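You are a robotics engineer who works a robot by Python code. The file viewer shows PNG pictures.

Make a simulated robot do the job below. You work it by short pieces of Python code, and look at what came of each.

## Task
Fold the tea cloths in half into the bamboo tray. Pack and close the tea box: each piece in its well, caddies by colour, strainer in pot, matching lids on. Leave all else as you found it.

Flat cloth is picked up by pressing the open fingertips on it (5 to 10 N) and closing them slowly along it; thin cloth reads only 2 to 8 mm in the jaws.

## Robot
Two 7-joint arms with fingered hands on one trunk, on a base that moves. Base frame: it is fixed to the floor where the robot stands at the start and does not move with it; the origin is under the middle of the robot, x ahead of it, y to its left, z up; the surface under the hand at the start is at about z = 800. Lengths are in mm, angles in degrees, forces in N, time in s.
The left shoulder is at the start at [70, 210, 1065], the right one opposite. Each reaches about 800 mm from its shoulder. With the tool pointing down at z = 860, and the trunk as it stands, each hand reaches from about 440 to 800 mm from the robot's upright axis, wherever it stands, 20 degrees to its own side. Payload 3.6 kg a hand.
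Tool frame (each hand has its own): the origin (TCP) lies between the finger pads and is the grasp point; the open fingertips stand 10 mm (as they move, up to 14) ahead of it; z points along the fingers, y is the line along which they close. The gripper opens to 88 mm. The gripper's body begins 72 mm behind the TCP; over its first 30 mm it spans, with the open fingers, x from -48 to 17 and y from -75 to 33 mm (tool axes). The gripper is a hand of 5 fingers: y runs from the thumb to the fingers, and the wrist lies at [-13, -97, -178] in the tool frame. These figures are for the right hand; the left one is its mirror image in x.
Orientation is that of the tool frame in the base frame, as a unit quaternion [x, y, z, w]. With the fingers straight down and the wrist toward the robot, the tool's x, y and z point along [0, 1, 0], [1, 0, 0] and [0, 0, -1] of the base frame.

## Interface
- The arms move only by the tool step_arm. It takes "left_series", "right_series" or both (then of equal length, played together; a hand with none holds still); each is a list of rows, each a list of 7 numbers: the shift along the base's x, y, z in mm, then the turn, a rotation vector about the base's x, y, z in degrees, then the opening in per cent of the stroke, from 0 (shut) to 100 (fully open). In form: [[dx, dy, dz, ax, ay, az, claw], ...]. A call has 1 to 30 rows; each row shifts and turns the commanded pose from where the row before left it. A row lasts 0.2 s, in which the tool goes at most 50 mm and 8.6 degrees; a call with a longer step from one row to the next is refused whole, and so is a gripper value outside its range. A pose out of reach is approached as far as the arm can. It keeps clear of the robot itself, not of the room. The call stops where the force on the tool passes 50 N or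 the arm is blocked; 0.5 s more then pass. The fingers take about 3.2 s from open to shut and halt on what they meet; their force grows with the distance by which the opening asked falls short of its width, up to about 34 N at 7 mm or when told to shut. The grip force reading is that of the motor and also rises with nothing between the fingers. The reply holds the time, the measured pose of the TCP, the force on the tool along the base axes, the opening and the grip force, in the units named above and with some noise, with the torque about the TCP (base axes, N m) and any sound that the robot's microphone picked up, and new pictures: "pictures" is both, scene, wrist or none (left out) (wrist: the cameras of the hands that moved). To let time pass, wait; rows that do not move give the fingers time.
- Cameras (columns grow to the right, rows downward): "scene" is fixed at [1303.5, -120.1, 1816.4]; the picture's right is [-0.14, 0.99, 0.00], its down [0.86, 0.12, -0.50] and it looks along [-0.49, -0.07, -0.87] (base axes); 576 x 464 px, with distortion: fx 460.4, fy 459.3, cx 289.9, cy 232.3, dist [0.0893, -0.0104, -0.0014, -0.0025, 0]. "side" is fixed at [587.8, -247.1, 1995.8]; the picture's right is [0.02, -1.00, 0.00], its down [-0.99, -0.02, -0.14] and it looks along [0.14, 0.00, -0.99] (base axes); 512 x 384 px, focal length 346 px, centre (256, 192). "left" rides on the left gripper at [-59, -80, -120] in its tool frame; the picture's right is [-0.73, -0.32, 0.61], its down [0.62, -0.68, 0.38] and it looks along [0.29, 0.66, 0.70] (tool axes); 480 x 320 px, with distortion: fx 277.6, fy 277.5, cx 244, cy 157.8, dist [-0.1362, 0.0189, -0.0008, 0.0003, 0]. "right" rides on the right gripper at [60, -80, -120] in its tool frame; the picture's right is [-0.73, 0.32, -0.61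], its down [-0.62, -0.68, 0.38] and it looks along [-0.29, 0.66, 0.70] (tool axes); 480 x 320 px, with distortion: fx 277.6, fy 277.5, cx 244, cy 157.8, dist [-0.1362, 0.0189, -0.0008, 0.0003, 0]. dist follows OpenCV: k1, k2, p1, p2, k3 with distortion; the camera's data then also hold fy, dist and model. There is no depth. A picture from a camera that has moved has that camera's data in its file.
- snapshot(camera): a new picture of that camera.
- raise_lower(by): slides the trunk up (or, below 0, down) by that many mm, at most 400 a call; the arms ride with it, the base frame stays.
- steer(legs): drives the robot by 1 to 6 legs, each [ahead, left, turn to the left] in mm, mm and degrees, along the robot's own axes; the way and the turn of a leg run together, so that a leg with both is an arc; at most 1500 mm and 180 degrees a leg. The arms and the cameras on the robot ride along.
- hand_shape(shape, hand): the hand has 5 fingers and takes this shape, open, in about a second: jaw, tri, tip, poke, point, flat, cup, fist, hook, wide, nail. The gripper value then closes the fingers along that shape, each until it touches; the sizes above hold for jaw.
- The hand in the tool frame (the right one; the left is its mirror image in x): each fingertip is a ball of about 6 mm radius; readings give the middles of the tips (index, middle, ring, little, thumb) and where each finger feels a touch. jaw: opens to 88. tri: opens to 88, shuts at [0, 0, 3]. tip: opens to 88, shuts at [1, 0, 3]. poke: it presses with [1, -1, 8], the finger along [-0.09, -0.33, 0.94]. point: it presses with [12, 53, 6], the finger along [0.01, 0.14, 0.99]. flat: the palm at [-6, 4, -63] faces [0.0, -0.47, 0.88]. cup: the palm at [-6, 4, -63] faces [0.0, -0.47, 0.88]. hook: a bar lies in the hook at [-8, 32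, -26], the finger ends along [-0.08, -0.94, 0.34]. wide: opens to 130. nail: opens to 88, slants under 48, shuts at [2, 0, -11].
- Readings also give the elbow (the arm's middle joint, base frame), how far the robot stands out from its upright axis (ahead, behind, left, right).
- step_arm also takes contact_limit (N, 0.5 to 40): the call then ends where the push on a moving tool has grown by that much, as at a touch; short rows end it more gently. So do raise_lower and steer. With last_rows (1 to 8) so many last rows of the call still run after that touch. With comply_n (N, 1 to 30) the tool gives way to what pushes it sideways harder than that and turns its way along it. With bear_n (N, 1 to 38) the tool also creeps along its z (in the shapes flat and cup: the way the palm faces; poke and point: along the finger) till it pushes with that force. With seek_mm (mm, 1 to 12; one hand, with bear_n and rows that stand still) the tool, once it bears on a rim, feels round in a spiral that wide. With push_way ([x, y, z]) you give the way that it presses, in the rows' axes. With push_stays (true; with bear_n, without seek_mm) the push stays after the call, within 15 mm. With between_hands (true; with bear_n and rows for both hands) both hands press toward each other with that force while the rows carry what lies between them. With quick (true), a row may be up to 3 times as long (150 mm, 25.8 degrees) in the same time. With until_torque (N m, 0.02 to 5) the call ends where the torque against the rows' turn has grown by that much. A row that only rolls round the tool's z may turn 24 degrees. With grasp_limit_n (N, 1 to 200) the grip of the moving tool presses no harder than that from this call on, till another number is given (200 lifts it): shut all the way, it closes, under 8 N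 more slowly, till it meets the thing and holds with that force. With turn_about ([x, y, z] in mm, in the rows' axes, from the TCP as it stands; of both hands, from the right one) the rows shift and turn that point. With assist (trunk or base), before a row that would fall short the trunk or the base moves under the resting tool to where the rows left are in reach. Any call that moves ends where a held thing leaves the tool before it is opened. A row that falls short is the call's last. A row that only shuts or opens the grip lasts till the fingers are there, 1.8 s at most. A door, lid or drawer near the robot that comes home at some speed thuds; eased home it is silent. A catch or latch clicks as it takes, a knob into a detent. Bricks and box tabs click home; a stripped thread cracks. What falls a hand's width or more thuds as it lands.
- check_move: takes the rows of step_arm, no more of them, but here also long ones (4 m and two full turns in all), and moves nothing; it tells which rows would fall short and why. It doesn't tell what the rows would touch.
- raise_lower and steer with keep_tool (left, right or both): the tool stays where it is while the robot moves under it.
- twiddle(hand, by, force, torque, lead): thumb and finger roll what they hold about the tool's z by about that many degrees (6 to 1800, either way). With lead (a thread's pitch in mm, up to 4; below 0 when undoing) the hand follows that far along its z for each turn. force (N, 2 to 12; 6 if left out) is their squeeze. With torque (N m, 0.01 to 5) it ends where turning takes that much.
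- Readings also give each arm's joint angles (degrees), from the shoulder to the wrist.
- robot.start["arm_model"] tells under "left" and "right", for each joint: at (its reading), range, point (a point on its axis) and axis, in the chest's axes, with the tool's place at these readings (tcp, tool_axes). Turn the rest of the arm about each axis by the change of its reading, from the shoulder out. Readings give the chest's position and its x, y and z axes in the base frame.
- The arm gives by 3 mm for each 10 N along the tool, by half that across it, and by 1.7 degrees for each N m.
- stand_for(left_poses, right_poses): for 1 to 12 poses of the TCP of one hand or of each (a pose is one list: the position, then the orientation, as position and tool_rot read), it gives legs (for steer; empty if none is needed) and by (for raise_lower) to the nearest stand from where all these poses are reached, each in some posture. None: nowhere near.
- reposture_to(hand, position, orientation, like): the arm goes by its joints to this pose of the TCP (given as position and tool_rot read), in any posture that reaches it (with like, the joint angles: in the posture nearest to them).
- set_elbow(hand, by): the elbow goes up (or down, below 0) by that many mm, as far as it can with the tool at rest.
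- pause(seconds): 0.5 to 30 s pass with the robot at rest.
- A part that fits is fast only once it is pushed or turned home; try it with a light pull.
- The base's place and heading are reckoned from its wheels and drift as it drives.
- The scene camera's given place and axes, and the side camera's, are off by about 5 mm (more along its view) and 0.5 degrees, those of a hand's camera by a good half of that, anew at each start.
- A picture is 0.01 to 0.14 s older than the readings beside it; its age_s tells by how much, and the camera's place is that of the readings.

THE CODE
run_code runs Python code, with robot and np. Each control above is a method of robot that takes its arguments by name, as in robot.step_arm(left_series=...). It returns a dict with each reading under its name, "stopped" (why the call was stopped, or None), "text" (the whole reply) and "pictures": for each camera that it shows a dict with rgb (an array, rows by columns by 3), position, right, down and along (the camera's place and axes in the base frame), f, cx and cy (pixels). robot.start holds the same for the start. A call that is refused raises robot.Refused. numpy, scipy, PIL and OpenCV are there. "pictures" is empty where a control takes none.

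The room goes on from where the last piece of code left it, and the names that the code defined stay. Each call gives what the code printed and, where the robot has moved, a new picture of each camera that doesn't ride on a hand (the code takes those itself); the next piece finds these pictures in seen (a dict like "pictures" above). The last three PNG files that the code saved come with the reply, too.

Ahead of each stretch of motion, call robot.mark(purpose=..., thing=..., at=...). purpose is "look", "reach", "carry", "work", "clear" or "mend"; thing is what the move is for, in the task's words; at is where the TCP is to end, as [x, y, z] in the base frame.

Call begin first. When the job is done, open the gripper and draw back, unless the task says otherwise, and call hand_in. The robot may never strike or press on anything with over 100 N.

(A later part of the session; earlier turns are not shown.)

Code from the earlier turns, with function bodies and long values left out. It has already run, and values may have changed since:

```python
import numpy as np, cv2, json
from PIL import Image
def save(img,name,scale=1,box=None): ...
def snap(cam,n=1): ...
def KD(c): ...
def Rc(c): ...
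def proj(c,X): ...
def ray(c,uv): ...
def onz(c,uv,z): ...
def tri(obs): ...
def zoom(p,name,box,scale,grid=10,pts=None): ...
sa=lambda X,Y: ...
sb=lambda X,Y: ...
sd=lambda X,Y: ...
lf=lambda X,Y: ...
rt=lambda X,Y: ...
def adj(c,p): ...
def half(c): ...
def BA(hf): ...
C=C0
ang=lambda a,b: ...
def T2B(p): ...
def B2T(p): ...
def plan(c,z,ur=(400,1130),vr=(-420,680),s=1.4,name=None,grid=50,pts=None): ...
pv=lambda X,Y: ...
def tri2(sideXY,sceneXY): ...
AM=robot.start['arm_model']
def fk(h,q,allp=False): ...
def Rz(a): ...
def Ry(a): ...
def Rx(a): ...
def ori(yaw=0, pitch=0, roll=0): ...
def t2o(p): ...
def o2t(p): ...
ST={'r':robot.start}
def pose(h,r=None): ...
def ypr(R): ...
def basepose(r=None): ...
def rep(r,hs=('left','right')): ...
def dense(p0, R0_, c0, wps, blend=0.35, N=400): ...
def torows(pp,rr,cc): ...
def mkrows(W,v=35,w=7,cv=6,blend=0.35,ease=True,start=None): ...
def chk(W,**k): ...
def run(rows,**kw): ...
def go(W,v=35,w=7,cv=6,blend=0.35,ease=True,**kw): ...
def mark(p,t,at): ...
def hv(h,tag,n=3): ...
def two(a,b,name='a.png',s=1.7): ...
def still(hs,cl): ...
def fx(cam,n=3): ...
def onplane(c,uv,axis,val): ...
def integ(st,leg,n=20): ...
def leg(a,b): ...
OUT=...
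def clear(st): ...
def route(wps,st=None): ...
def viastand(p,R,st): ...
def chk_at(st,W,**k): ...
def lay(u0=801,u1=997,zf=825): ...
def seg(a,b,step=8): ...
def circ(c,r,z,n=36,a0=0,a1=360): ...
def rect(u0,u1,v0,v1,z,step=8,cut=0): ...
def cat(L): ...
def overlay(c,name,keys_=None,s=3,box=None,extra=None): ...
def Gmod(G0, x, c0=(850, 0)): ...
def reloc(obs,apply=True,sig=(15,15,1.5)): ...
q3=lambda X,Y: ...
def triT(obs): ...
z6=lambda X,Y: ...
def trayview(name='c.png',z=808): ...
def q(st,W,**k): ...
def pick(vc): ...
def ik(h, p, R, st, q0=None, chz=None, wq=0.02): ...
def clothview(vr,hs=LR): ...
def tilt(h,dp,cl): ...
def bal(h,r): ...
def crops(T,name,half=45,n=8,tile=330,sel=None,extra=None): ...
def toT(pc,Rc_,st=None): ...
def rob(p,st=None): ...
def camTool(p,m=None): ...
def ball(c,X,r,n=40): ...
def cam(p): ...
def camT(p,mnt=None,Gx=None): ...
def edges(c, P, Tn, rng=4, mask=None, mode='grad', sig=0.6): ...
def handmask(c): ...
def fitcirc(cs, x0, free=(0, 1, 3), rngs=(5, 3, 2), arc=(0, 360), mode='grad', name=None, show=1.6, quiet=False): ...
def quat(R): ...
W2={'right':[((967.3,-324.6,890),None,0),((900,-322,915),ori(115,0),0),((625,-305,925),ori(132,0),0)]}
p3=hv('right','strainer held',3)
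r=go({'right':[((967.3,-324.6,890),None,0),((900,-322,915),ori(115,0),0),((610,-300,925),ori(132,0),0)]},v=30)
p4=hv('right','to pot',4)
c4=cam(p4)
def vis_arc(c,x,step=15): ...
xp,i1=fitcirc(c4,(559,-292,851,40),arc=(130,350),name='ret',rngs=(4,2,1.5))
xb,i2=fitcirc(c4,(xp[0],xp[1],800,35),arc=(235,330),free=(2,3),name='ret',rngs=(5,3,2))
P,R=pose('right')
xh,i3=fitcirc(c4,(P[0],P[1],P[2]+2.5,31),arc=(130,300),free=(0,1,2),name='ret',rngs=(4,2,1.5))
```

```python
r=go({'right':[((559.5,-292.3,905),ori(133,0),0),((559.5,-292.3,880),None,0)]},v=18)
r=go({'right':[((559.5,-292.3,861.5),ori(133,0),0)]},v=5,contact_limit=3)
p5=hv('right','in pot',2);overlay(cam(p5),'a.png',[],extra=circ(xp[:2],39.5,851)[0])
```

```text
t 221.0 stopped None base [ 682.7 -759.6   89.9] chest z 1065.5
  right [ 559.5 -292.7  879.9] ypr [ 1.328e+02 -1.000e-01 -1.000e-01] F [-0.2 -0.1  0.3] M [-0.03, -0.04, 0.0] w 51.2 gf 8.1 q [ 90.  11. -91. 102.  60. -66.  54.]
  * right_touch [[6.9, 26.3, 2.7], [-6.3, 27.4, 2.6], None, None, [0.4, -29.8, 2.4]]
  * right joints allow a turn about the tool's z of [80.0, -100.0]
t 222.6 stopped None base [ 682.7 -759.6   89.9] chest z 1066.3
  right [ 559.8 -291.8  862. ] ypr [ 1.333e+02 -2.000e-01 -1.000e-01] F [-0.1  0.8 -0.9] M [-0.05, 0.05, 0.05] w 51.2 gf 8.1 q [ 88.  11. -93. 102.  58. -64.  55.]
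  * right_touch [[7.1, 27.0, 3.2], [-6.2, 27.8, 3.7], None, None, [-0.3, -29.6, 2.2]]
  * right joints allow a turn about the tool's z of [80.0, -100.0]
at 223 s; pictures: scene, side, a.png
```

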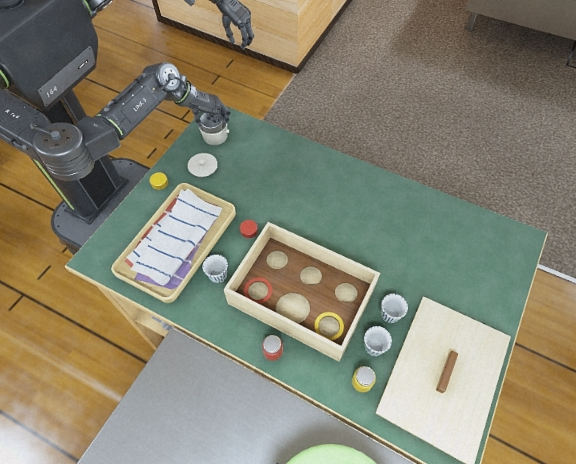

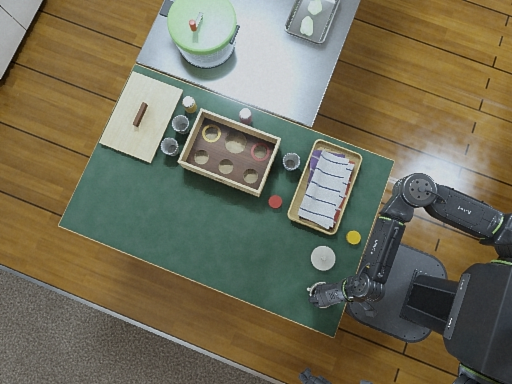

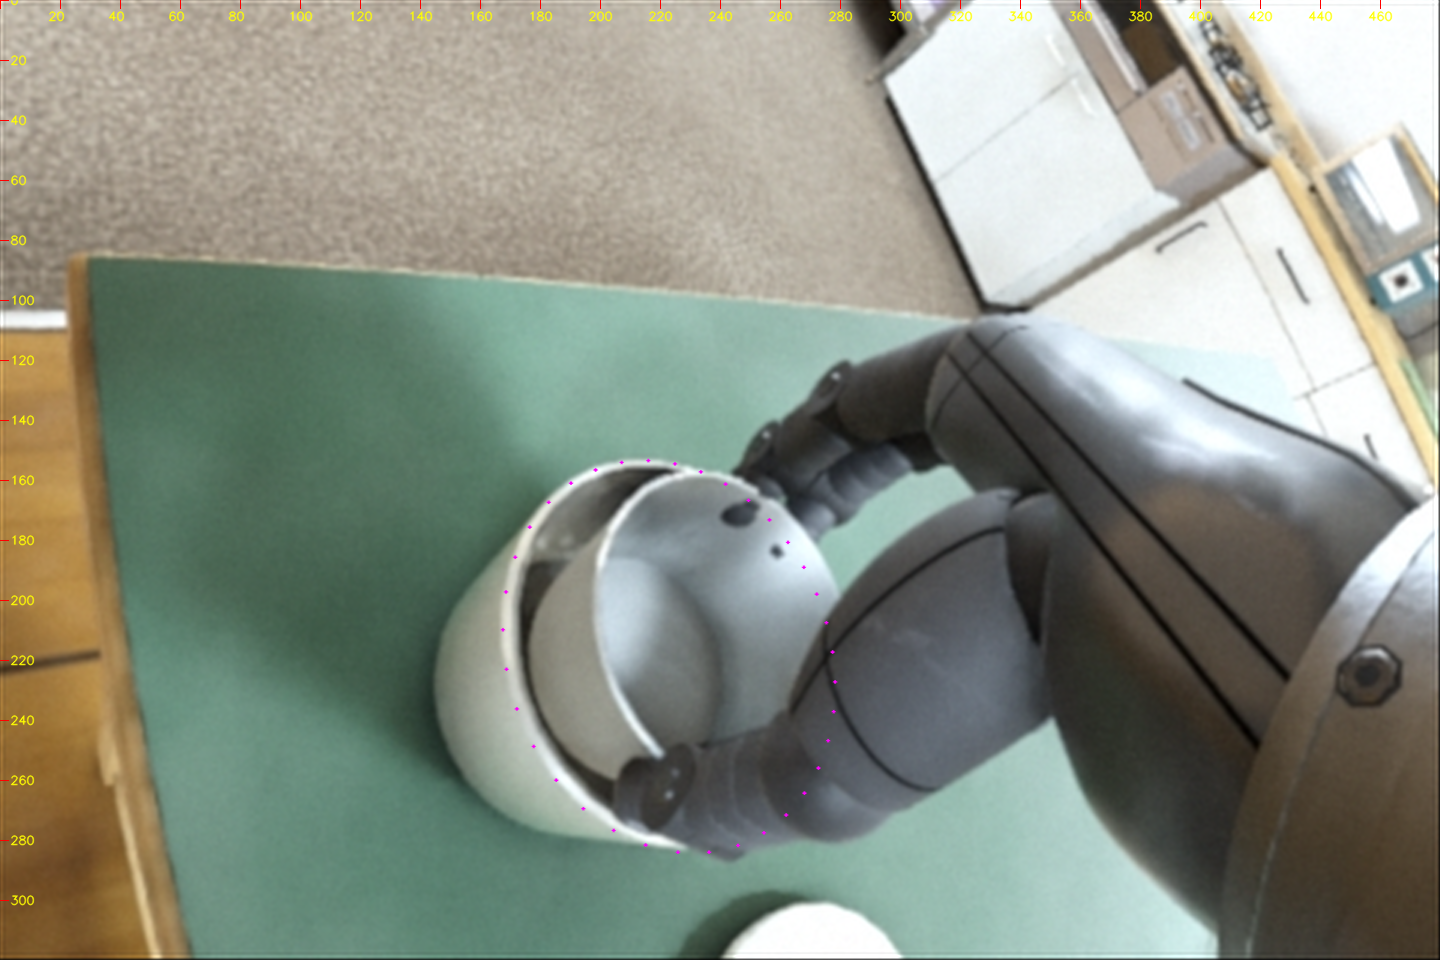

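```python
mark('clear','strainer',(560,-292,866))
r=run({'right':[[0,0,0.4,0,0,0,c] for c in (58,62,66,70,74,80)]+[[0,0,1,0,0,0,c] for c in (86,92,100)]})
print(r['right_fingertips'])
p5=hv('right','in pot',2);overlay(cam(p5),'a.png',[],extra=circ(xp[:2],39.5,851)[0])
p6=hv('left','under',3);zoom(p6,'b.png',(0,0,480,320),3,20);
```

```text
t 225.3 stopped None base [ 682.7 -759.6   89.9] chest z 1066.3
  right [ 559.9 -292.8  867.4] ypr [ 1.333e+02 -2.000e-01 -1.000e-01] F [ 0.2  0.2 -0.2] M [0.0, 0.03, 0.0] w 86.7 gf 0.1 q [ 89.  11. -92. 102.  59. -64.  55.]
  * right joints allow a turn about the tool's z of [80.0, -100.0]
[[8.3, 48.9, 2.1], [-6.8, 50.2, 4.0], [-21.3, -6.5, -45.8], [-31.1, -7.5, -51.9], [0.5, -50.1, 0.8]]
at 225 s; pictures: scene, side, a.png, b.png
```

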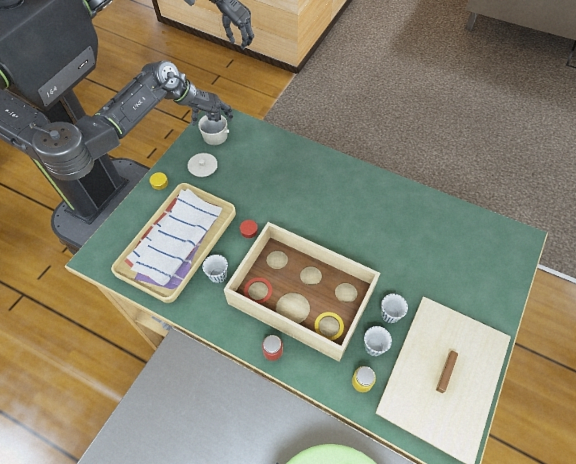

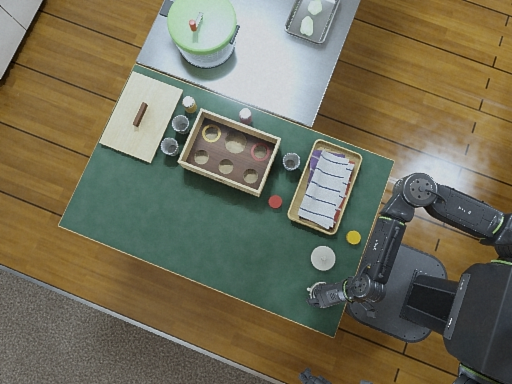

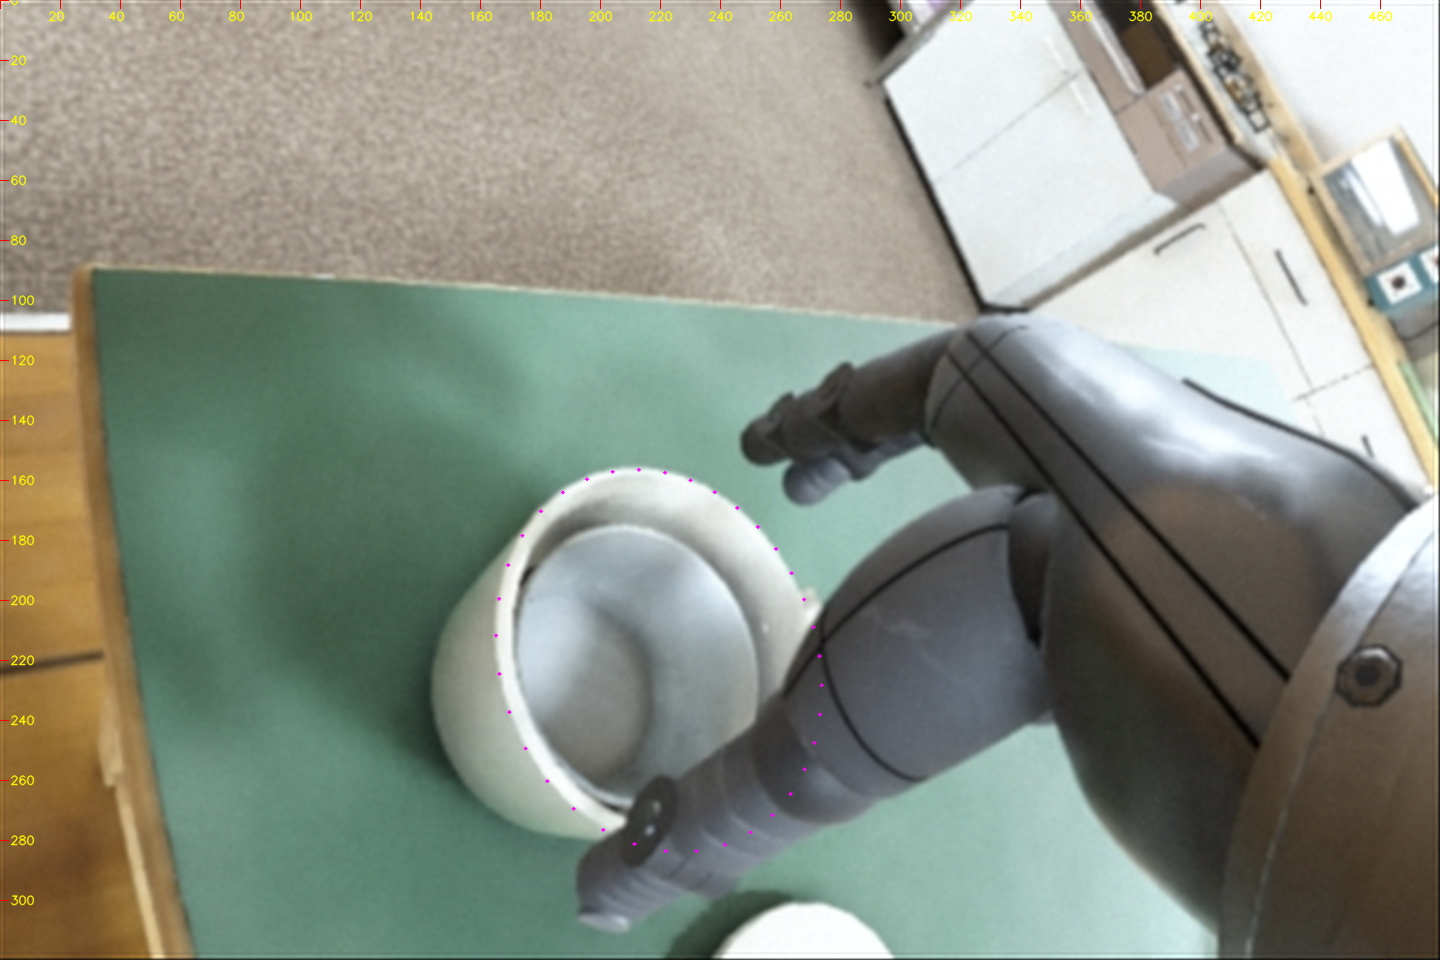

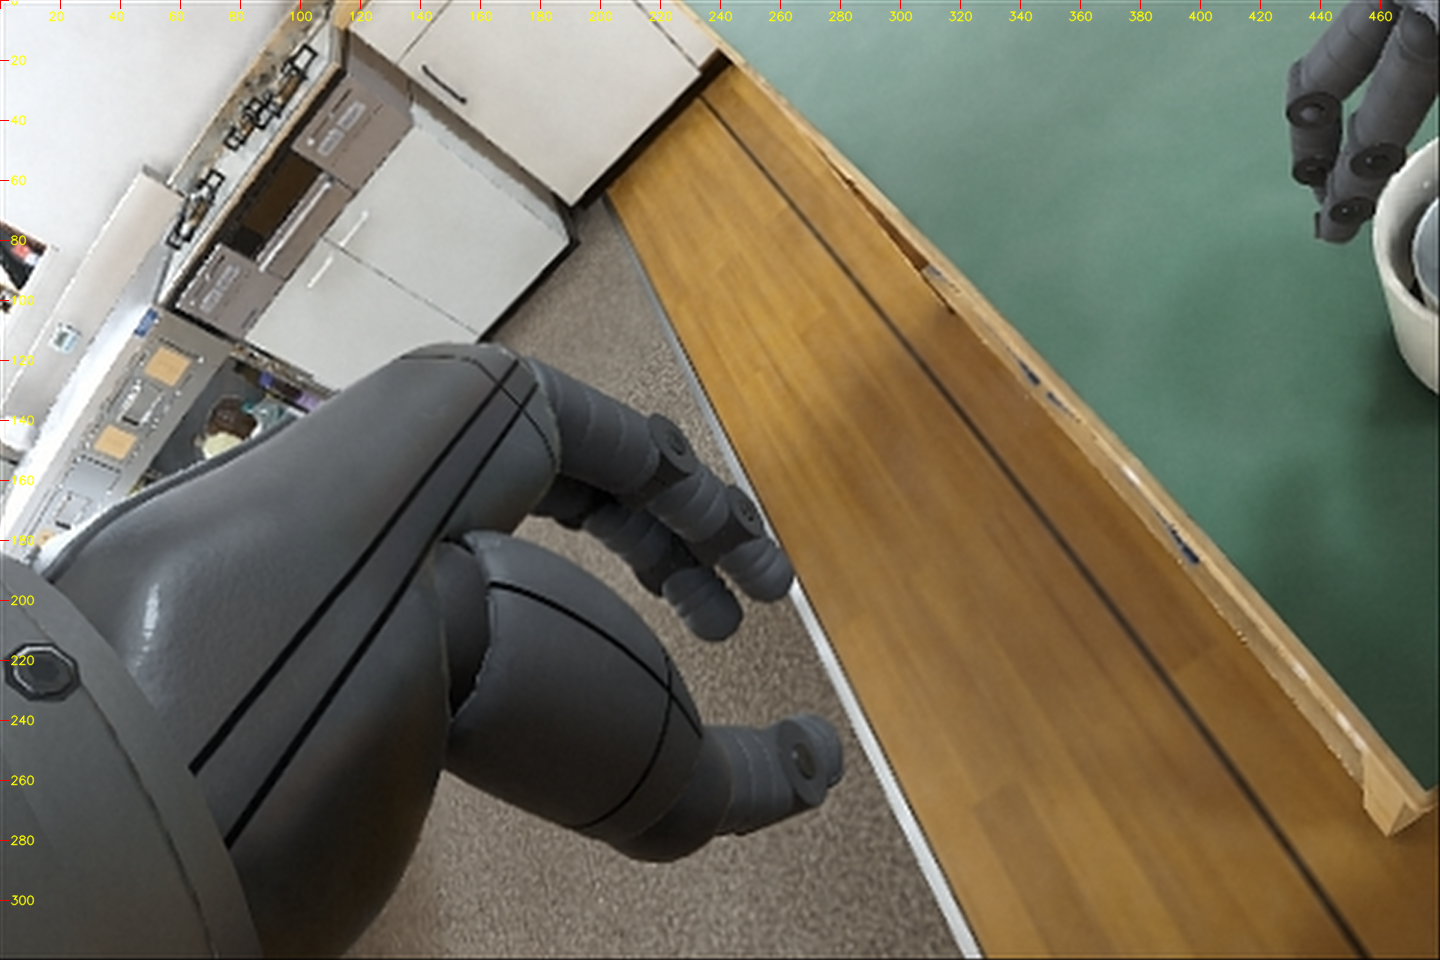

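```python
s=fx('scene'); d=fx('side'); p=hv('right','pot0')
zoom(s,'a.png',(130,120,500,400),3,20)
zoom(d,'b.png',(120,20,420,260),4,20)
overlay(cam(p),'c.png',['pot','boxtop','potlid'])
print(basepose(),pose('right')[0],pose('left')[0]); print(ST['r']['text'])
```

```text
[ 682.71049597 -759.64136246   89.88745428] [ 559.91250982 -292.84638112  867.4       ] [ 352.22244139 -319.65674252  964.4       ]
clock: 225.3
left_position: [215.5, -442.2, 964.4]
left_tool_rot: [0.179, 0.984, 0.0, 0.001]
left_contact_force: [0.1, -0.1, 0.4]
left_torque: [0.01, 0.02, 0.02]
left_gripper_width: 23.1
left_gripper_force: 0.1
left_shape: tri
left_fingertips: [[-6.9, 17.7, 3.9], [7.7, 18.1, 2.7], [21.0, -5.9, -45.3], [31.7, -6.1, -52.6], [-0.1, -18.4, 1.7]]
left_joint angles: [125.5, 87.1, -110.0, 128.8, 75.8, -73.5, 44.1]
left_elbow: [-72.0, -684.0, 1083.0]
right_position: [419.1, -491.2, 867.4]
right_tool_rot: [-0.194, 0.981, -0.002, 0.001]
right_contact_force: [0.2, 0.1, -0.2]
right_torque: [0.0, 0.03, 0.0]
right_gripper_width: 86.7
right_gripper_force: 0.1
right_shape: tri
right_fingertips: [[8.3, 48.9, 2.1], [-6.8, 50.2, 4.0], [-21.3, -6.5, -45.8], [-31.1, -7.5, -51.9], [0.5, -50.1, 0.8]]
right_joint angles: [88.7, 11.4, -92.2, 101.9, 58.7, -64.1, 54.7]
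right_elbow: [730.0, -707.0, 1058.0]
right joints allow a turn about the tool's z of: [80.0, -100.0]
trunk travel left (down, up): [-602.0, 338.0]
robot x, y, heading: [367.4, -971.1, 69.0]
stands out: [520.0, 270.0, 580.0, 290.0]
chest position: [369.1, -968.9, 1066.3]
chest axes: [[0.3575, 0.9339, -0.0024], [-0.9339, 0.3575, -0.0015], [-0.0005, 0.0028, 1.0]]
at 225 s; pictures: a.png, b.png, c.png
```

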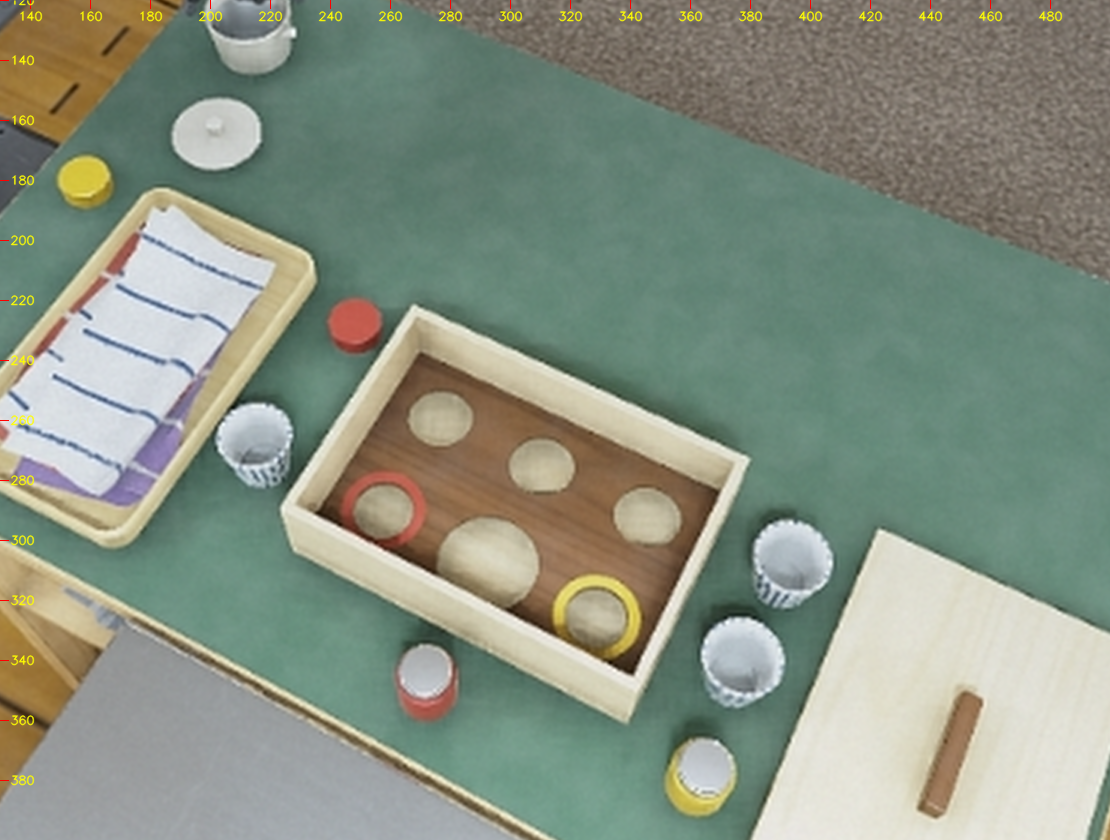

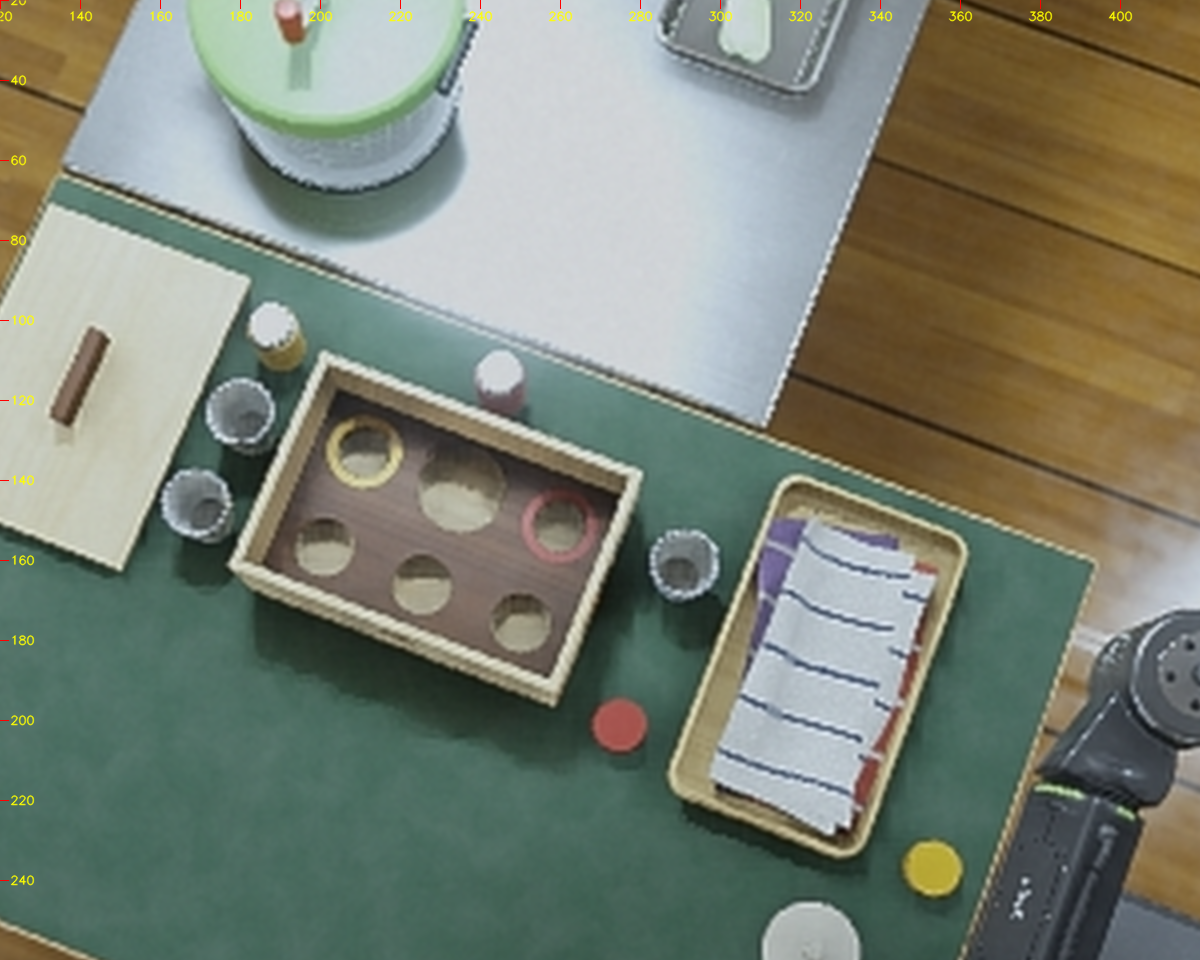

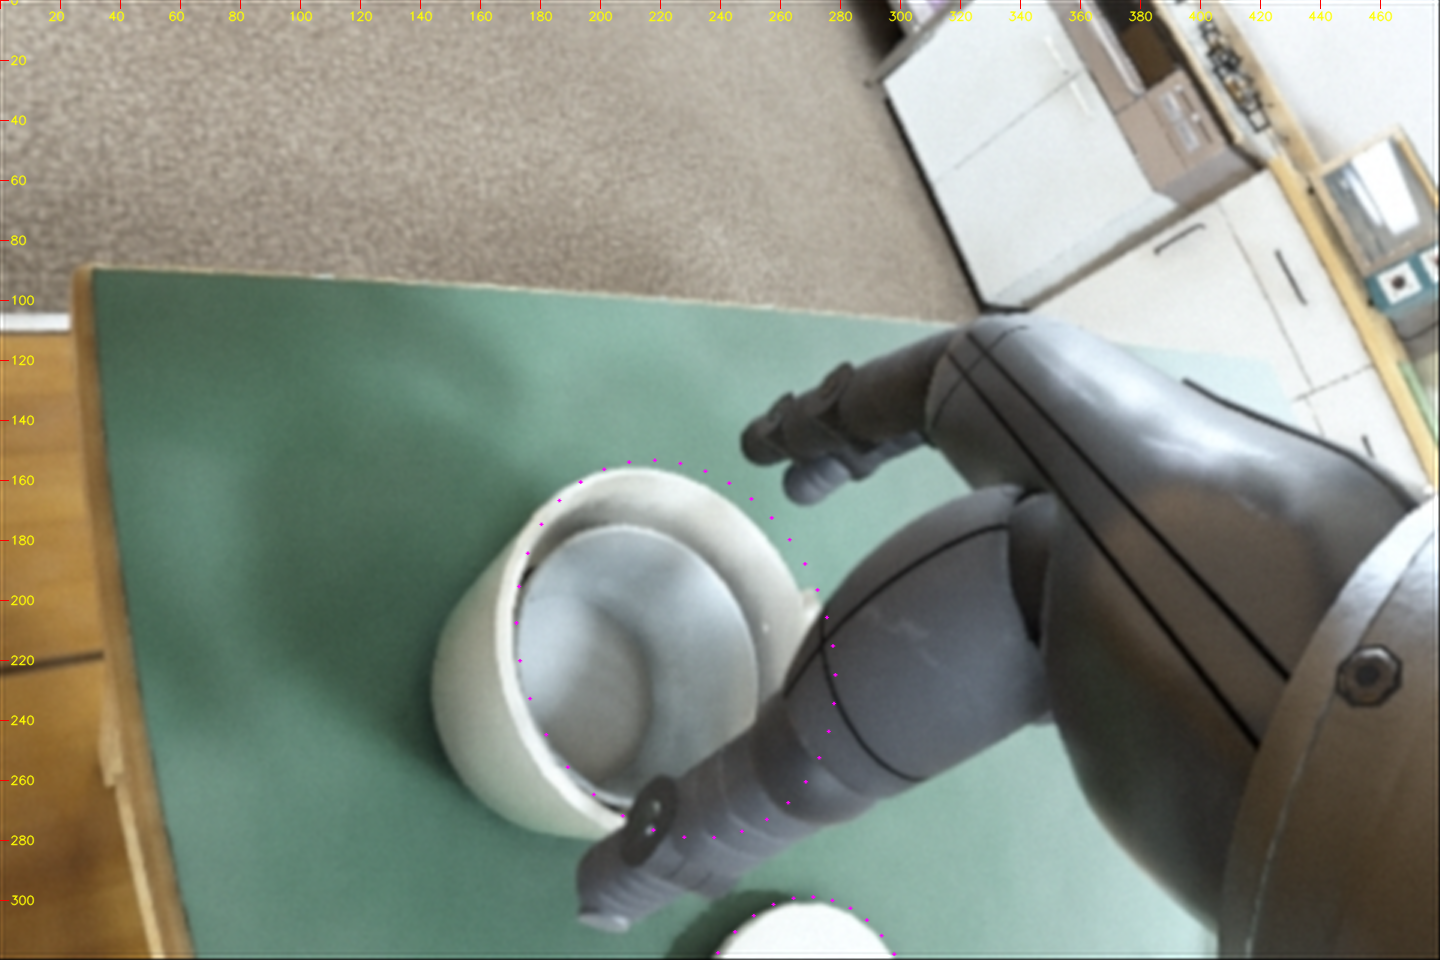

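```python
print(np.array(AM['right']['range'])); print(OUT.min(0),OUT.max(0),len(OUT), np.linalg.norm(OUT,axis=1).max())
def ikbest(h,p,R,st,chz=None,seeds=None):
    best=None;rg=np.array(AM[h]['range'])
    seeds=seeds or [ST['r'][h+'_joint angles']]
    for q0 in seeds:
        x,e=ik(h,p,R,st,q0,chz)
        m=np.minimum(x-rg[:,0],rg[:,1]-x)
        if best is None or e<best[1]-0.5: best=(x,e,m)
    return best
def evalst(h,st,TG,chz=None,seeds=None):
    print('ST',st,'clear',np.round(clear(st)),'shoulder',(np.array(st[:2])+Rz(st[2])[:2,:2]@[74,-210 if h=='right' else 210]).round())
    for n,p,R in TG:
        x,e,m=ikbest(h,p,R,st,chz,seeds); print('  %-12s err %5.1f'%(n,e),x.round(),'minmargin',m.min().round(),'j',m.argmin()+1)
TG=[('potwell',(929,162,852),ori(100)),('potwell_hi',(929,162,950),ori(100)),('redcad',(1030,167,835),ori(90)),('redcad_hi',(1030,167,945),ori(90)),
('redwell',(929,71,845),ori(90)),('cup1',(930,-41,845),ori(90)),('cupwell',(838,71,853),ori(45)),('cupwell135',(838,71,853),ori(135)),('redlid',(788,-40,810),ori(100)),('potlid',(669,-259,813),ori(150)),('yellid',(772,-329,810),ori(150))]
for hd,u in [(135,760),(150,820),(165,870),(180,900)]:
    v=-800
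    while clear((u,v+2,hd))[0]>45: v+=2
    evalst('right',(u,v,hd),TG)
zoom(s,'a.png',(0,0,576,464),2,40); zoom(d,'b.png',(0,0,512,384),2,40)
```

```text
[[ -66.  170.]
 [ -23.  147.]
 [-147.  147.]
 [   2.  144.]
 [-164.  164.]
 [ -81.   81.]
 [-172.  172.]]
[-260. -245.] [260. 245.] 147 311.8043589329888
ST (760, -740, 135) clear [  46. 1048.] shoulder [ 856. -539.]
  potwell      err  13.0 [ 80.  59. -69.  11.  87. -50. -17.] minmargin 9.0 j 4
  potwell_hi   err  14.1 [ 97.  59. -75.  11.  79. -59. -16.] minmargin 9.0 j 4
  redcad       err  30.8 [ 74.  66. -69.  11.  91. -44. -14.] minmargin 9.0 j 4
  redcad_hi    err  29.9 [ 97.  67. -78.  11.  80. -55. -13.] minmargin 9.0 j 4
  redwell      err   0.0 [ 86.  88. -95.  71.  72. -50.  36.] minmargin 31.0 j 6
  cup1         err   0.0 [ 86. 107. -95. 104.  60. -56.  54.] minmargin 25.0 j 6
  cupwell      err   0.0 [  96.   67. -107.   63.   60.  -80.   92.] minmargin 1.0 j 6
  cupwell135   err   0.0 [ 75.  78. -79.  56. 106. -52. -28.] minmargin 29.0 j 6
  redlid       err   0.0 [ 83.  89. -98. 104.  52. -56.  65.] minmargin 25.0 j 6
  potlid       err   0.0 [ 82.  88. -99. 137.  49. -50.  48.] minmargin 7.0 j 4
  yellid       err  43.6 [ 69. 112. -98. 143.  64. -32.  23.] minmargin 1.0 j 4
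ST (820, -730, 150) clear [  46. 1113.] shoulder [ 861. -511.]
  potwell      err   0.0 [ 79.  86. -89.  34. 100. -47.  -3.] minmargin 32.0 j 4
  potwell_hi   err   0.0 [ 99.  84. -80.  32.  77. -64.  -4.] minmargin 17.0 j 6
  redcad       err   8.2 [ 58.  81. -68.  11. 108. -47. -16.] minmargin 9.0 j 4
  redcad_hi    err   8.0 [107.  82. -79.  11.  71. -60. -14.] minmargin 9.0 j 4
  redwell      err   0.0 [ 87. 108. -97.  81.  68. -51.  43.] minmargin 30.0 j 6
  cup1         err   0.0 [ 85. 126. -96. 112.  57. -56.  58.] minmargin 21.0 j 2
  cupwell      err   7.7 [ 131.   83. -146.   72.   62.  -80.   98.] minmargin 1.0 j 6
  cupwell135   err   0.0 [  97.   99. -103.   69.  103.  -49.  -21.] minmargin 32.0 j 6
  redlid       err   0.0 [  83.  105. -100.  111.   50.  -57.   71.] minmargin 24.0 j 6
  potlid       err   0.0 [  81.  101. -101.  142.   44.  -52.   57.] minmargin 2.0 j 4
  yellid       err  63.6 [  77.  126. -110.  143.   66.  -30.   20.] minmargin 1.0 j 4
ST (870, -708, 165) clear [  47. 1180.] shoulder [ 853. -486.]
  potwell      err   0.0 [ 101.  111. -101.   51.   83.  -50.    7.] minmargin 31.0 j 6
  potwell_hi   err   0.0 [100. 108. -77.  49.  70. -68.   4.] minmargin 13.0 j 6
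  redcad       err   0.0 [ 112.  111. -103.   33.   81.  -51.   -3.] minmargin 30.0 j 6
  redcad_hi    err   0.0 [ 96. 108. -69.  33.  68. -66.  -4.] minmargin 15.0 j 6
  redwell      err   0.0 [ 87. 128. -98.  88.  66. -51.  46.] minmargin 19.0 j 2
  cup1         err   0.0 [ 83. 145. -98. 117.  57. -54.  61.] minmargin 2.0 j 2
  cupwell      err   0.0 [ 56. 107. -75.  83.  65. -80. 104.] minmargin 1.0 j 6
  cupwell135   err   0.0 [ 105.  121. -100.   78.   91.  -55.  -15.] minmargin 26.0 j 6
  redlid       err   0.0 [  83.  124. -102.  117.   48.  -57.   75.] minmargin 23.0 j 2
  potlid       err  17.2 [  78.  115. -102.  143.   44.  -49.   60.] minmargin 1.0 j 4
  yellid       err  80.2 [  83.  146. -119.  143.   73.  -28.    8.] minmargin 1.0 j 4
ST (900, -674, 180) clear [  47. 1240.] shoulder [ 826. -464.]
  potwell      err   0.0 [101. 133. -92.  59.  76. -54.   7.] minmargin 14.0 j 2
  potwell_hi   err   0.0 [ 98. 130. -72.  58.  69. -70.   4.] minmargin 11.0 j 6
  redcad       err   0.0 [106. 133. -88.  42.  74. -54.  -2.] minmargin 14.0 j 2
  redcad_hi    err   0.0 [ 95. 131. -69.  42.  70. -67.  -2.] minmargin 14.0 j 6
  redwell      err   0.0 [  70.  146. -105.   93.   75.  -35.   52.] minmargin 1.0 j 2
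  cup1         err   4.4 [  24.  146. -114.  120.  -14.  -15.  171.] minmargin 1.0 j 2
  cupwell      err   0.0 [ 72. 127. -94.  91.  63. -80. 106.] minmargin 1.0 j 6
  cupwell135   err   0.0 [106. 142. -92.  84.  86. -61. -16.] minmargin 5.0 j 2
  redlid       err   0.0 [  81.  144. -105.  122.   46.  -54.   77.] minmargin 3.0 j 2
  potlid       err  40.6 [  84.  135. -109.  143.   50.  -46.   51.] minmargin 1.0 j 4
  yellid       err  89.0 [  46.  143. -133.  143.  -90.  -25.  171.] minmargin 1.0 j 4
at 225 s; pictures: a.png, b.png
```

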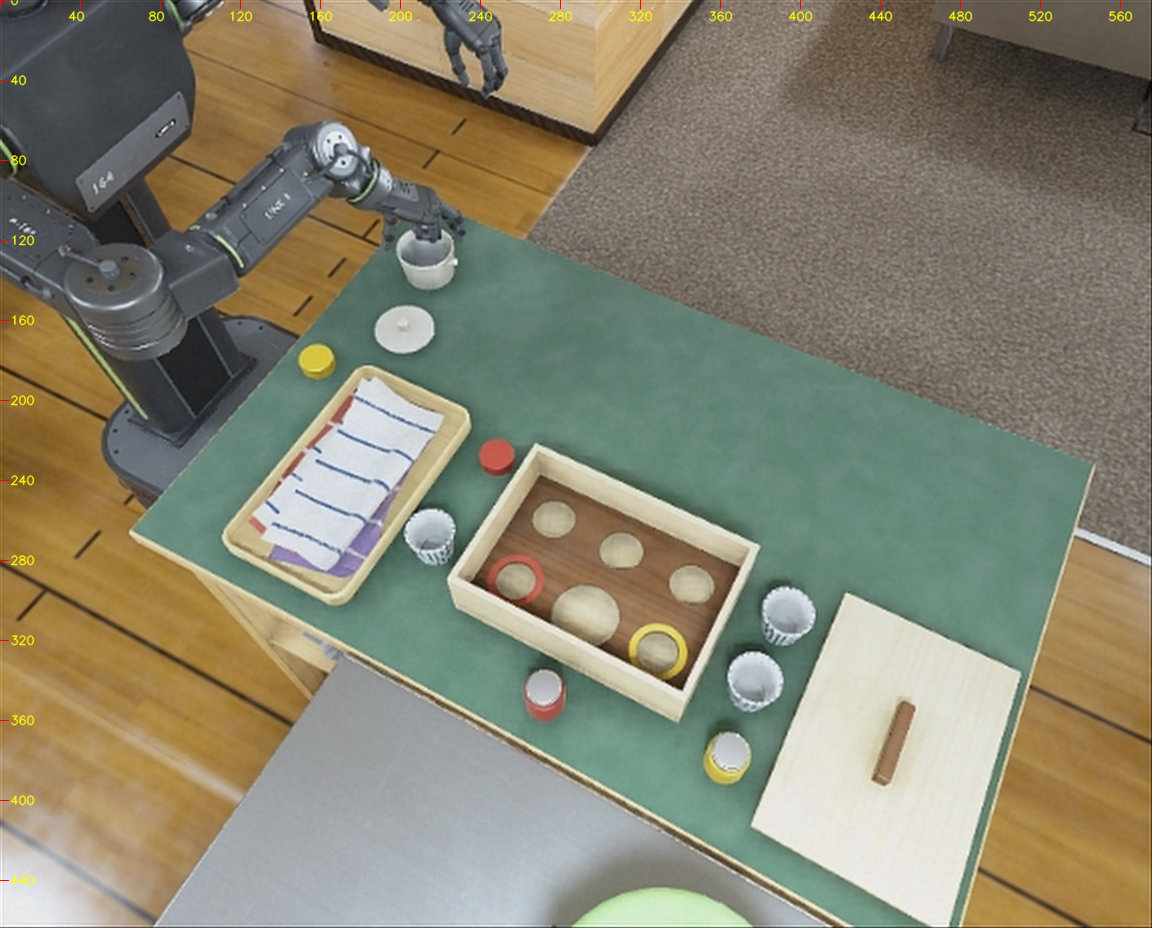

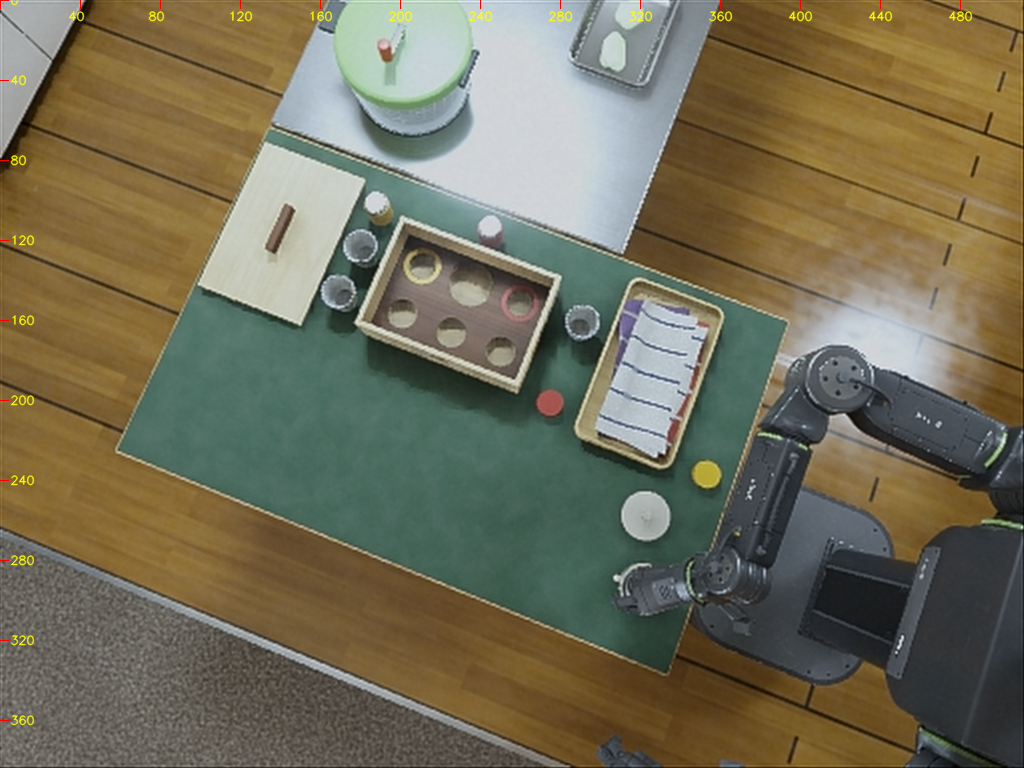

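```python
TG=[('potwell',(929,162,852),ori(100)),('potwell_hi',(929,162,950),ori(100)),('redcad',(1030,167,835),ori(90)),('redcad_hi',(1030,167,945),ori(90)),
('redwell',(929,71,845),ori(90)),('redwell135',(929,71,845),ori(135)),('redwell60',(929,71,860),ori(60)),('cup1',(930,-41,845),ori(90)),('cupwell',(838,71,853),ori(52)),('redlid',(788,-40,810),ori(100)),('potlid',(669,-259,813),ori(150)),('yellid',(772,-329,810),ori(150))]
for hd,u in [(155,900),(160,930),(165,950)]:
    v=-800
    while clear((u,v+2,hd))[0]>45: v+=2
    evalst('right',(u,v,hd),TG)
c=C['side']; st=(930,-718,160)
P=np.c_[OUT@Rz(st[2])[:2,:2].T+np.array(st[:2]),np.zeros(len(OUT))]
zoom(c,'b.png',(0,0,512,384),2,40,proj(c,T2B(np.vstack([P,[[652,-1162,1080],[400,-880,965],[652,-1162,0]]]))))
```

```text
ST (900, -724, 155) clear [  46. 1197.] shoulder [ 922. -502.]
  potwell      err   0.0 [ 86.  91. -96.  46.  89. -47.  13.] minmargin 34.0 j 6
  potwell_hi   err   0.0 [ 99.  90. -82.  45.  72. -65.  10.] minmargin 16.0 j 6
  redcad       err   0.1 [  87.   93. -106.   36.  101.  -43.    8.] minmargin 34.0 j 4
  redcad_hi    err   0.0 [100.  93. -80.  35.  69. -64.   6.] minmargin 17.0 j 6
  redwell      err   0.0 [ 86. 108. -96.  86.  63. -55.  53.] minmargin 26.0 j 6
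  redwell135   err   0.0 [ 105.  109. -106.   70.   99.  -52.  -23.] minmargin 29.0 j 6
  redwell60    err   0.0 [ 87. 102. -93.  84.  54. -77.  83.] minmargin 4.0 j 6
  cup1         err   0.0 [ 85. 123. -96. 116.  53. -63.  69.] minmargin 18.0 j 6
  cupwell      err   6.8 [ 132.   83. -146.   74.   62.  -80.   98.] minmargin 1.0 j 6
  redlid       err   0.0 [ 83. 101. -99. 110.  48. -63.  78.] minmargin 18.0 j 6
  potlid       err   0.0 [  81.   91. -100.  137.   43.  -58.   66.] minmargin 7.0 j 4
  yellid       err  63.6 [ 67. 109. -96. 143.  49. -41.  54.] minmargin 1.0 j 4
ST (930, -716, 160) clear [  46. 1233.] shoulder [ 932. -493.]
  potwell      err   0.0 [ 90.  98. -99.  52.  84. -47.  19.] minmargin 34.0 j 6
  potwell_hi   err   0.0 [ 98.  96. -82.  51.  70. -66.  14.] minmargin 15.0 j 6
  redcad       err   0.0 [  96.  102. -108.   44.   88.  -45.   16.] minmargin 36.0 j 6
  redcad_hi    err   0.0 [ 98. 101. -79.  44.  67. -66.  11.] minmargin 15.0 j 6
  redwell      err   0.0 [ 86. 114. -96.  88.  61. -56.  56.] minmargin 25.0 j 6
  redwell135   err   0.0 [ 106.  115. -104.   74.   95.  -53.  -19.] minmargin 28.0 j 6
  redwell60    err   0.0 [ 87. 107. -93.  86.  54. -79.  85.] minmargin 2.0 j 6
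  cup1         err   0.0 [ 85. 128. -97. 118.  52. -64.  72.] minmargin 17.0 j 6
  cupwell      err   0.1 [ -7.  98. -11.  78.  65. -80. 102.] minmargin 1.0 j 6
  redlid       err   0.0 [  83.  105. -100.  111.   48.  -64.   81.] minmargin 17.0 j 6
  potlid       err   0.0 [  82.   93. -100.  137.   42.  -60.   69.] minmargin 7.0 j 4
  yellid       err  66.7 [ 66. 109. -95. 143.  48. -43.  60.] minmargin 1.0 j 4
ST (950, -708, 165) clear [  47. 1260.] shoulder [ 933. -486.]
  potwell      err   0.0 [  93.  104. -100.   56.   81.  -49.   21.] minmargin 32.0 j 6
  potwell_hi   err   0.0 [ 98. 103. -80.  54.  68. -68.  16.] minmargin 13.0 j 6
  redcad       err   0.0 [  98.  110. -105.   49.   81.  -47.   19.] minmargin 34.0 j 6
  redcad_hi    err   0.0 [ 97. 109. -77.  48.  67. -67.  14.] minmargin 14.0 j 6
  redwell      err   0.0 [ 86. 119. -97.  91.  61. -57.  58.] minmargin 24.0 j 6
  redwell135   err   0.0 [ 106.  122. -101.   77.   92.  -55.  -17.] minmargin 25.0 j 2
  redwell60    err   0.0 [ 87. 113. -94.  88.  54. -79.  87.] minmargin 2.0 j 6
  cup1         err   0.0 [ 85. 133. -97. 120.  52. -64.  73.] minmargin 14.0 j 2
  cupwell      err   0.1 [ 27. 100. -46.  80.  65. -80. 104.] minmargin 1.0 j 6
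  redlid       err   0.0 [  83.  110. -100.  113.   47.  -64.   83.] minmargin 17.0 j 6
  potlid       err   0.0 [  82.   97. -100.  138.   41.  -60.   71.] minmargin 6.0 j 4
  yellid       err  71.4 [ 69. 112. -99. 143.  48. -44.  61.] minmargin 1.0 j 4
at 225 s; pictures: b.png
```

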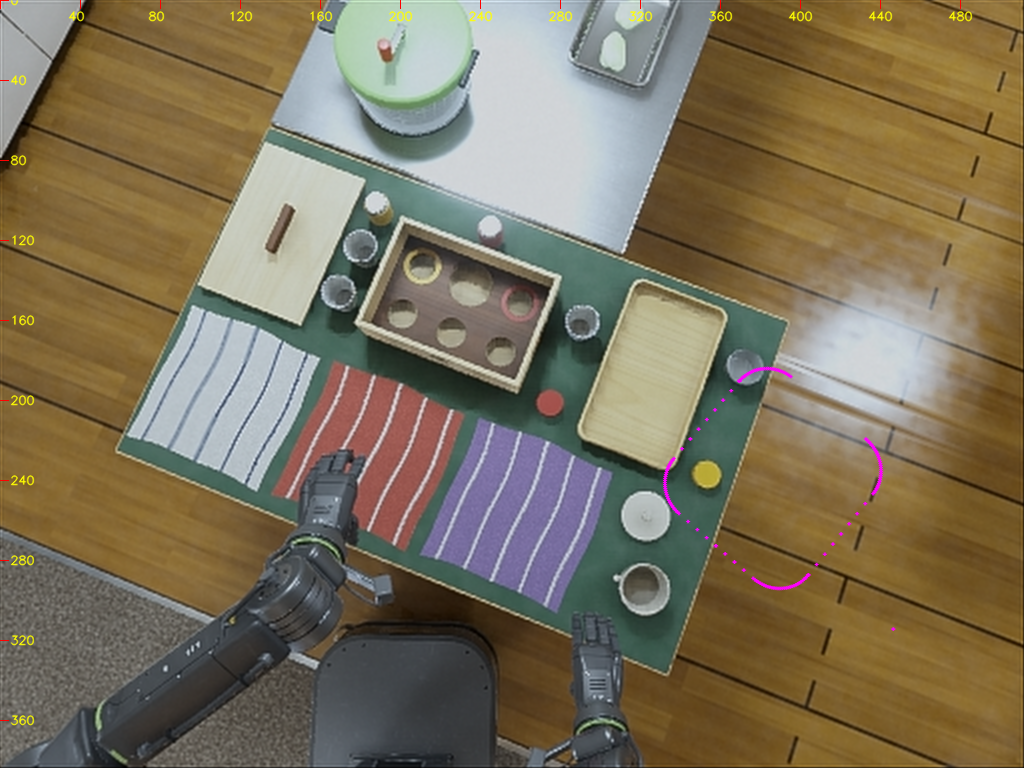

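```python
print('leg foot/top guesses',onplane(s,(99,286),760) if True else None)
p0,R0_=pose('right')
mark('reach','tea pot',(560.2,-292.8,843))
r=go({'right':[((560.2,-292.8,843),ori(133),100)]},v=10,contact_limit=4)
if not r['stopped']:
    r=run(still(['right'],[70,0,0]),grasp_limit_n=18)
p=hv('right','pot1'); zoom(cam(p),'c.png',(0,0,480,320),2.5,20)
```

```text
Traceback (most recent call last):
  File "code76", line 2, in <module>
    print('leg foot/top guesses',onplane(s,(99,286),760) if True else None)
                                 ~~~~~~~^^^^^^^^^^^^^^^^
TypeError: onplane() missing 1 required positional argument: 'val'
at 225 s; pictures: none, as the robot has not moved
```

```python
mark('reach','tea pot',(560.2,-292.8,843))
r=go({'right':[((560.2,-292.8,843),ori(133),100)]},v=10,contact_limit=4)
if not r['stopped']:
    r=run(still(['right'],[0,0]),grasp_limit_n=18)
p=hv('right','pot1'); zoom(cam(p),'c.png',(0,0,480,320),2.5,20)
```

```text
t 226.7 stopped None base [ 682.7 -759.6   89.9] chest z 1066.3
  right [ 560.1 -292.   843.1] ypr [ 1.328e+02  1.000e-01 -2.000e-01] F [-0.2 -0.2  0.9] M [-0.04, -0.07, -0.01] w 86.7 gf 0.1 q [ 86.  11. -94. 102.  55. -63.  56.]
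  * right joints allow a turn about the tool's z of [80.0, -100.0]
t 228.5 stopped None base [ 682.7 -759.6   89.9] chest z 1066.3
  right [ 559.9 -292.3  842.7] ypr [132.8   0.2  -0.3] F [-0.  -0.2  0.3] M [0.0, 0.0, 0.01] w 72.4 gf 18.0 q [ 86.  11. -94. 102.  55. -63.  56.]
  * left_mean force [0.17, 0.13, 0.31]
  * right_mean force [-0.05, -0.03, 0.53]
  * right_touch [[7.0, 40.5, -7.1], [-7.2, 40.3, 3.5], None, None, [0.2, -37.5, -5.6]]
  * right joints allow a turn about the tool's z of [80.0, -100.0]
at 229 s; pictures: scene, side, c.png
```

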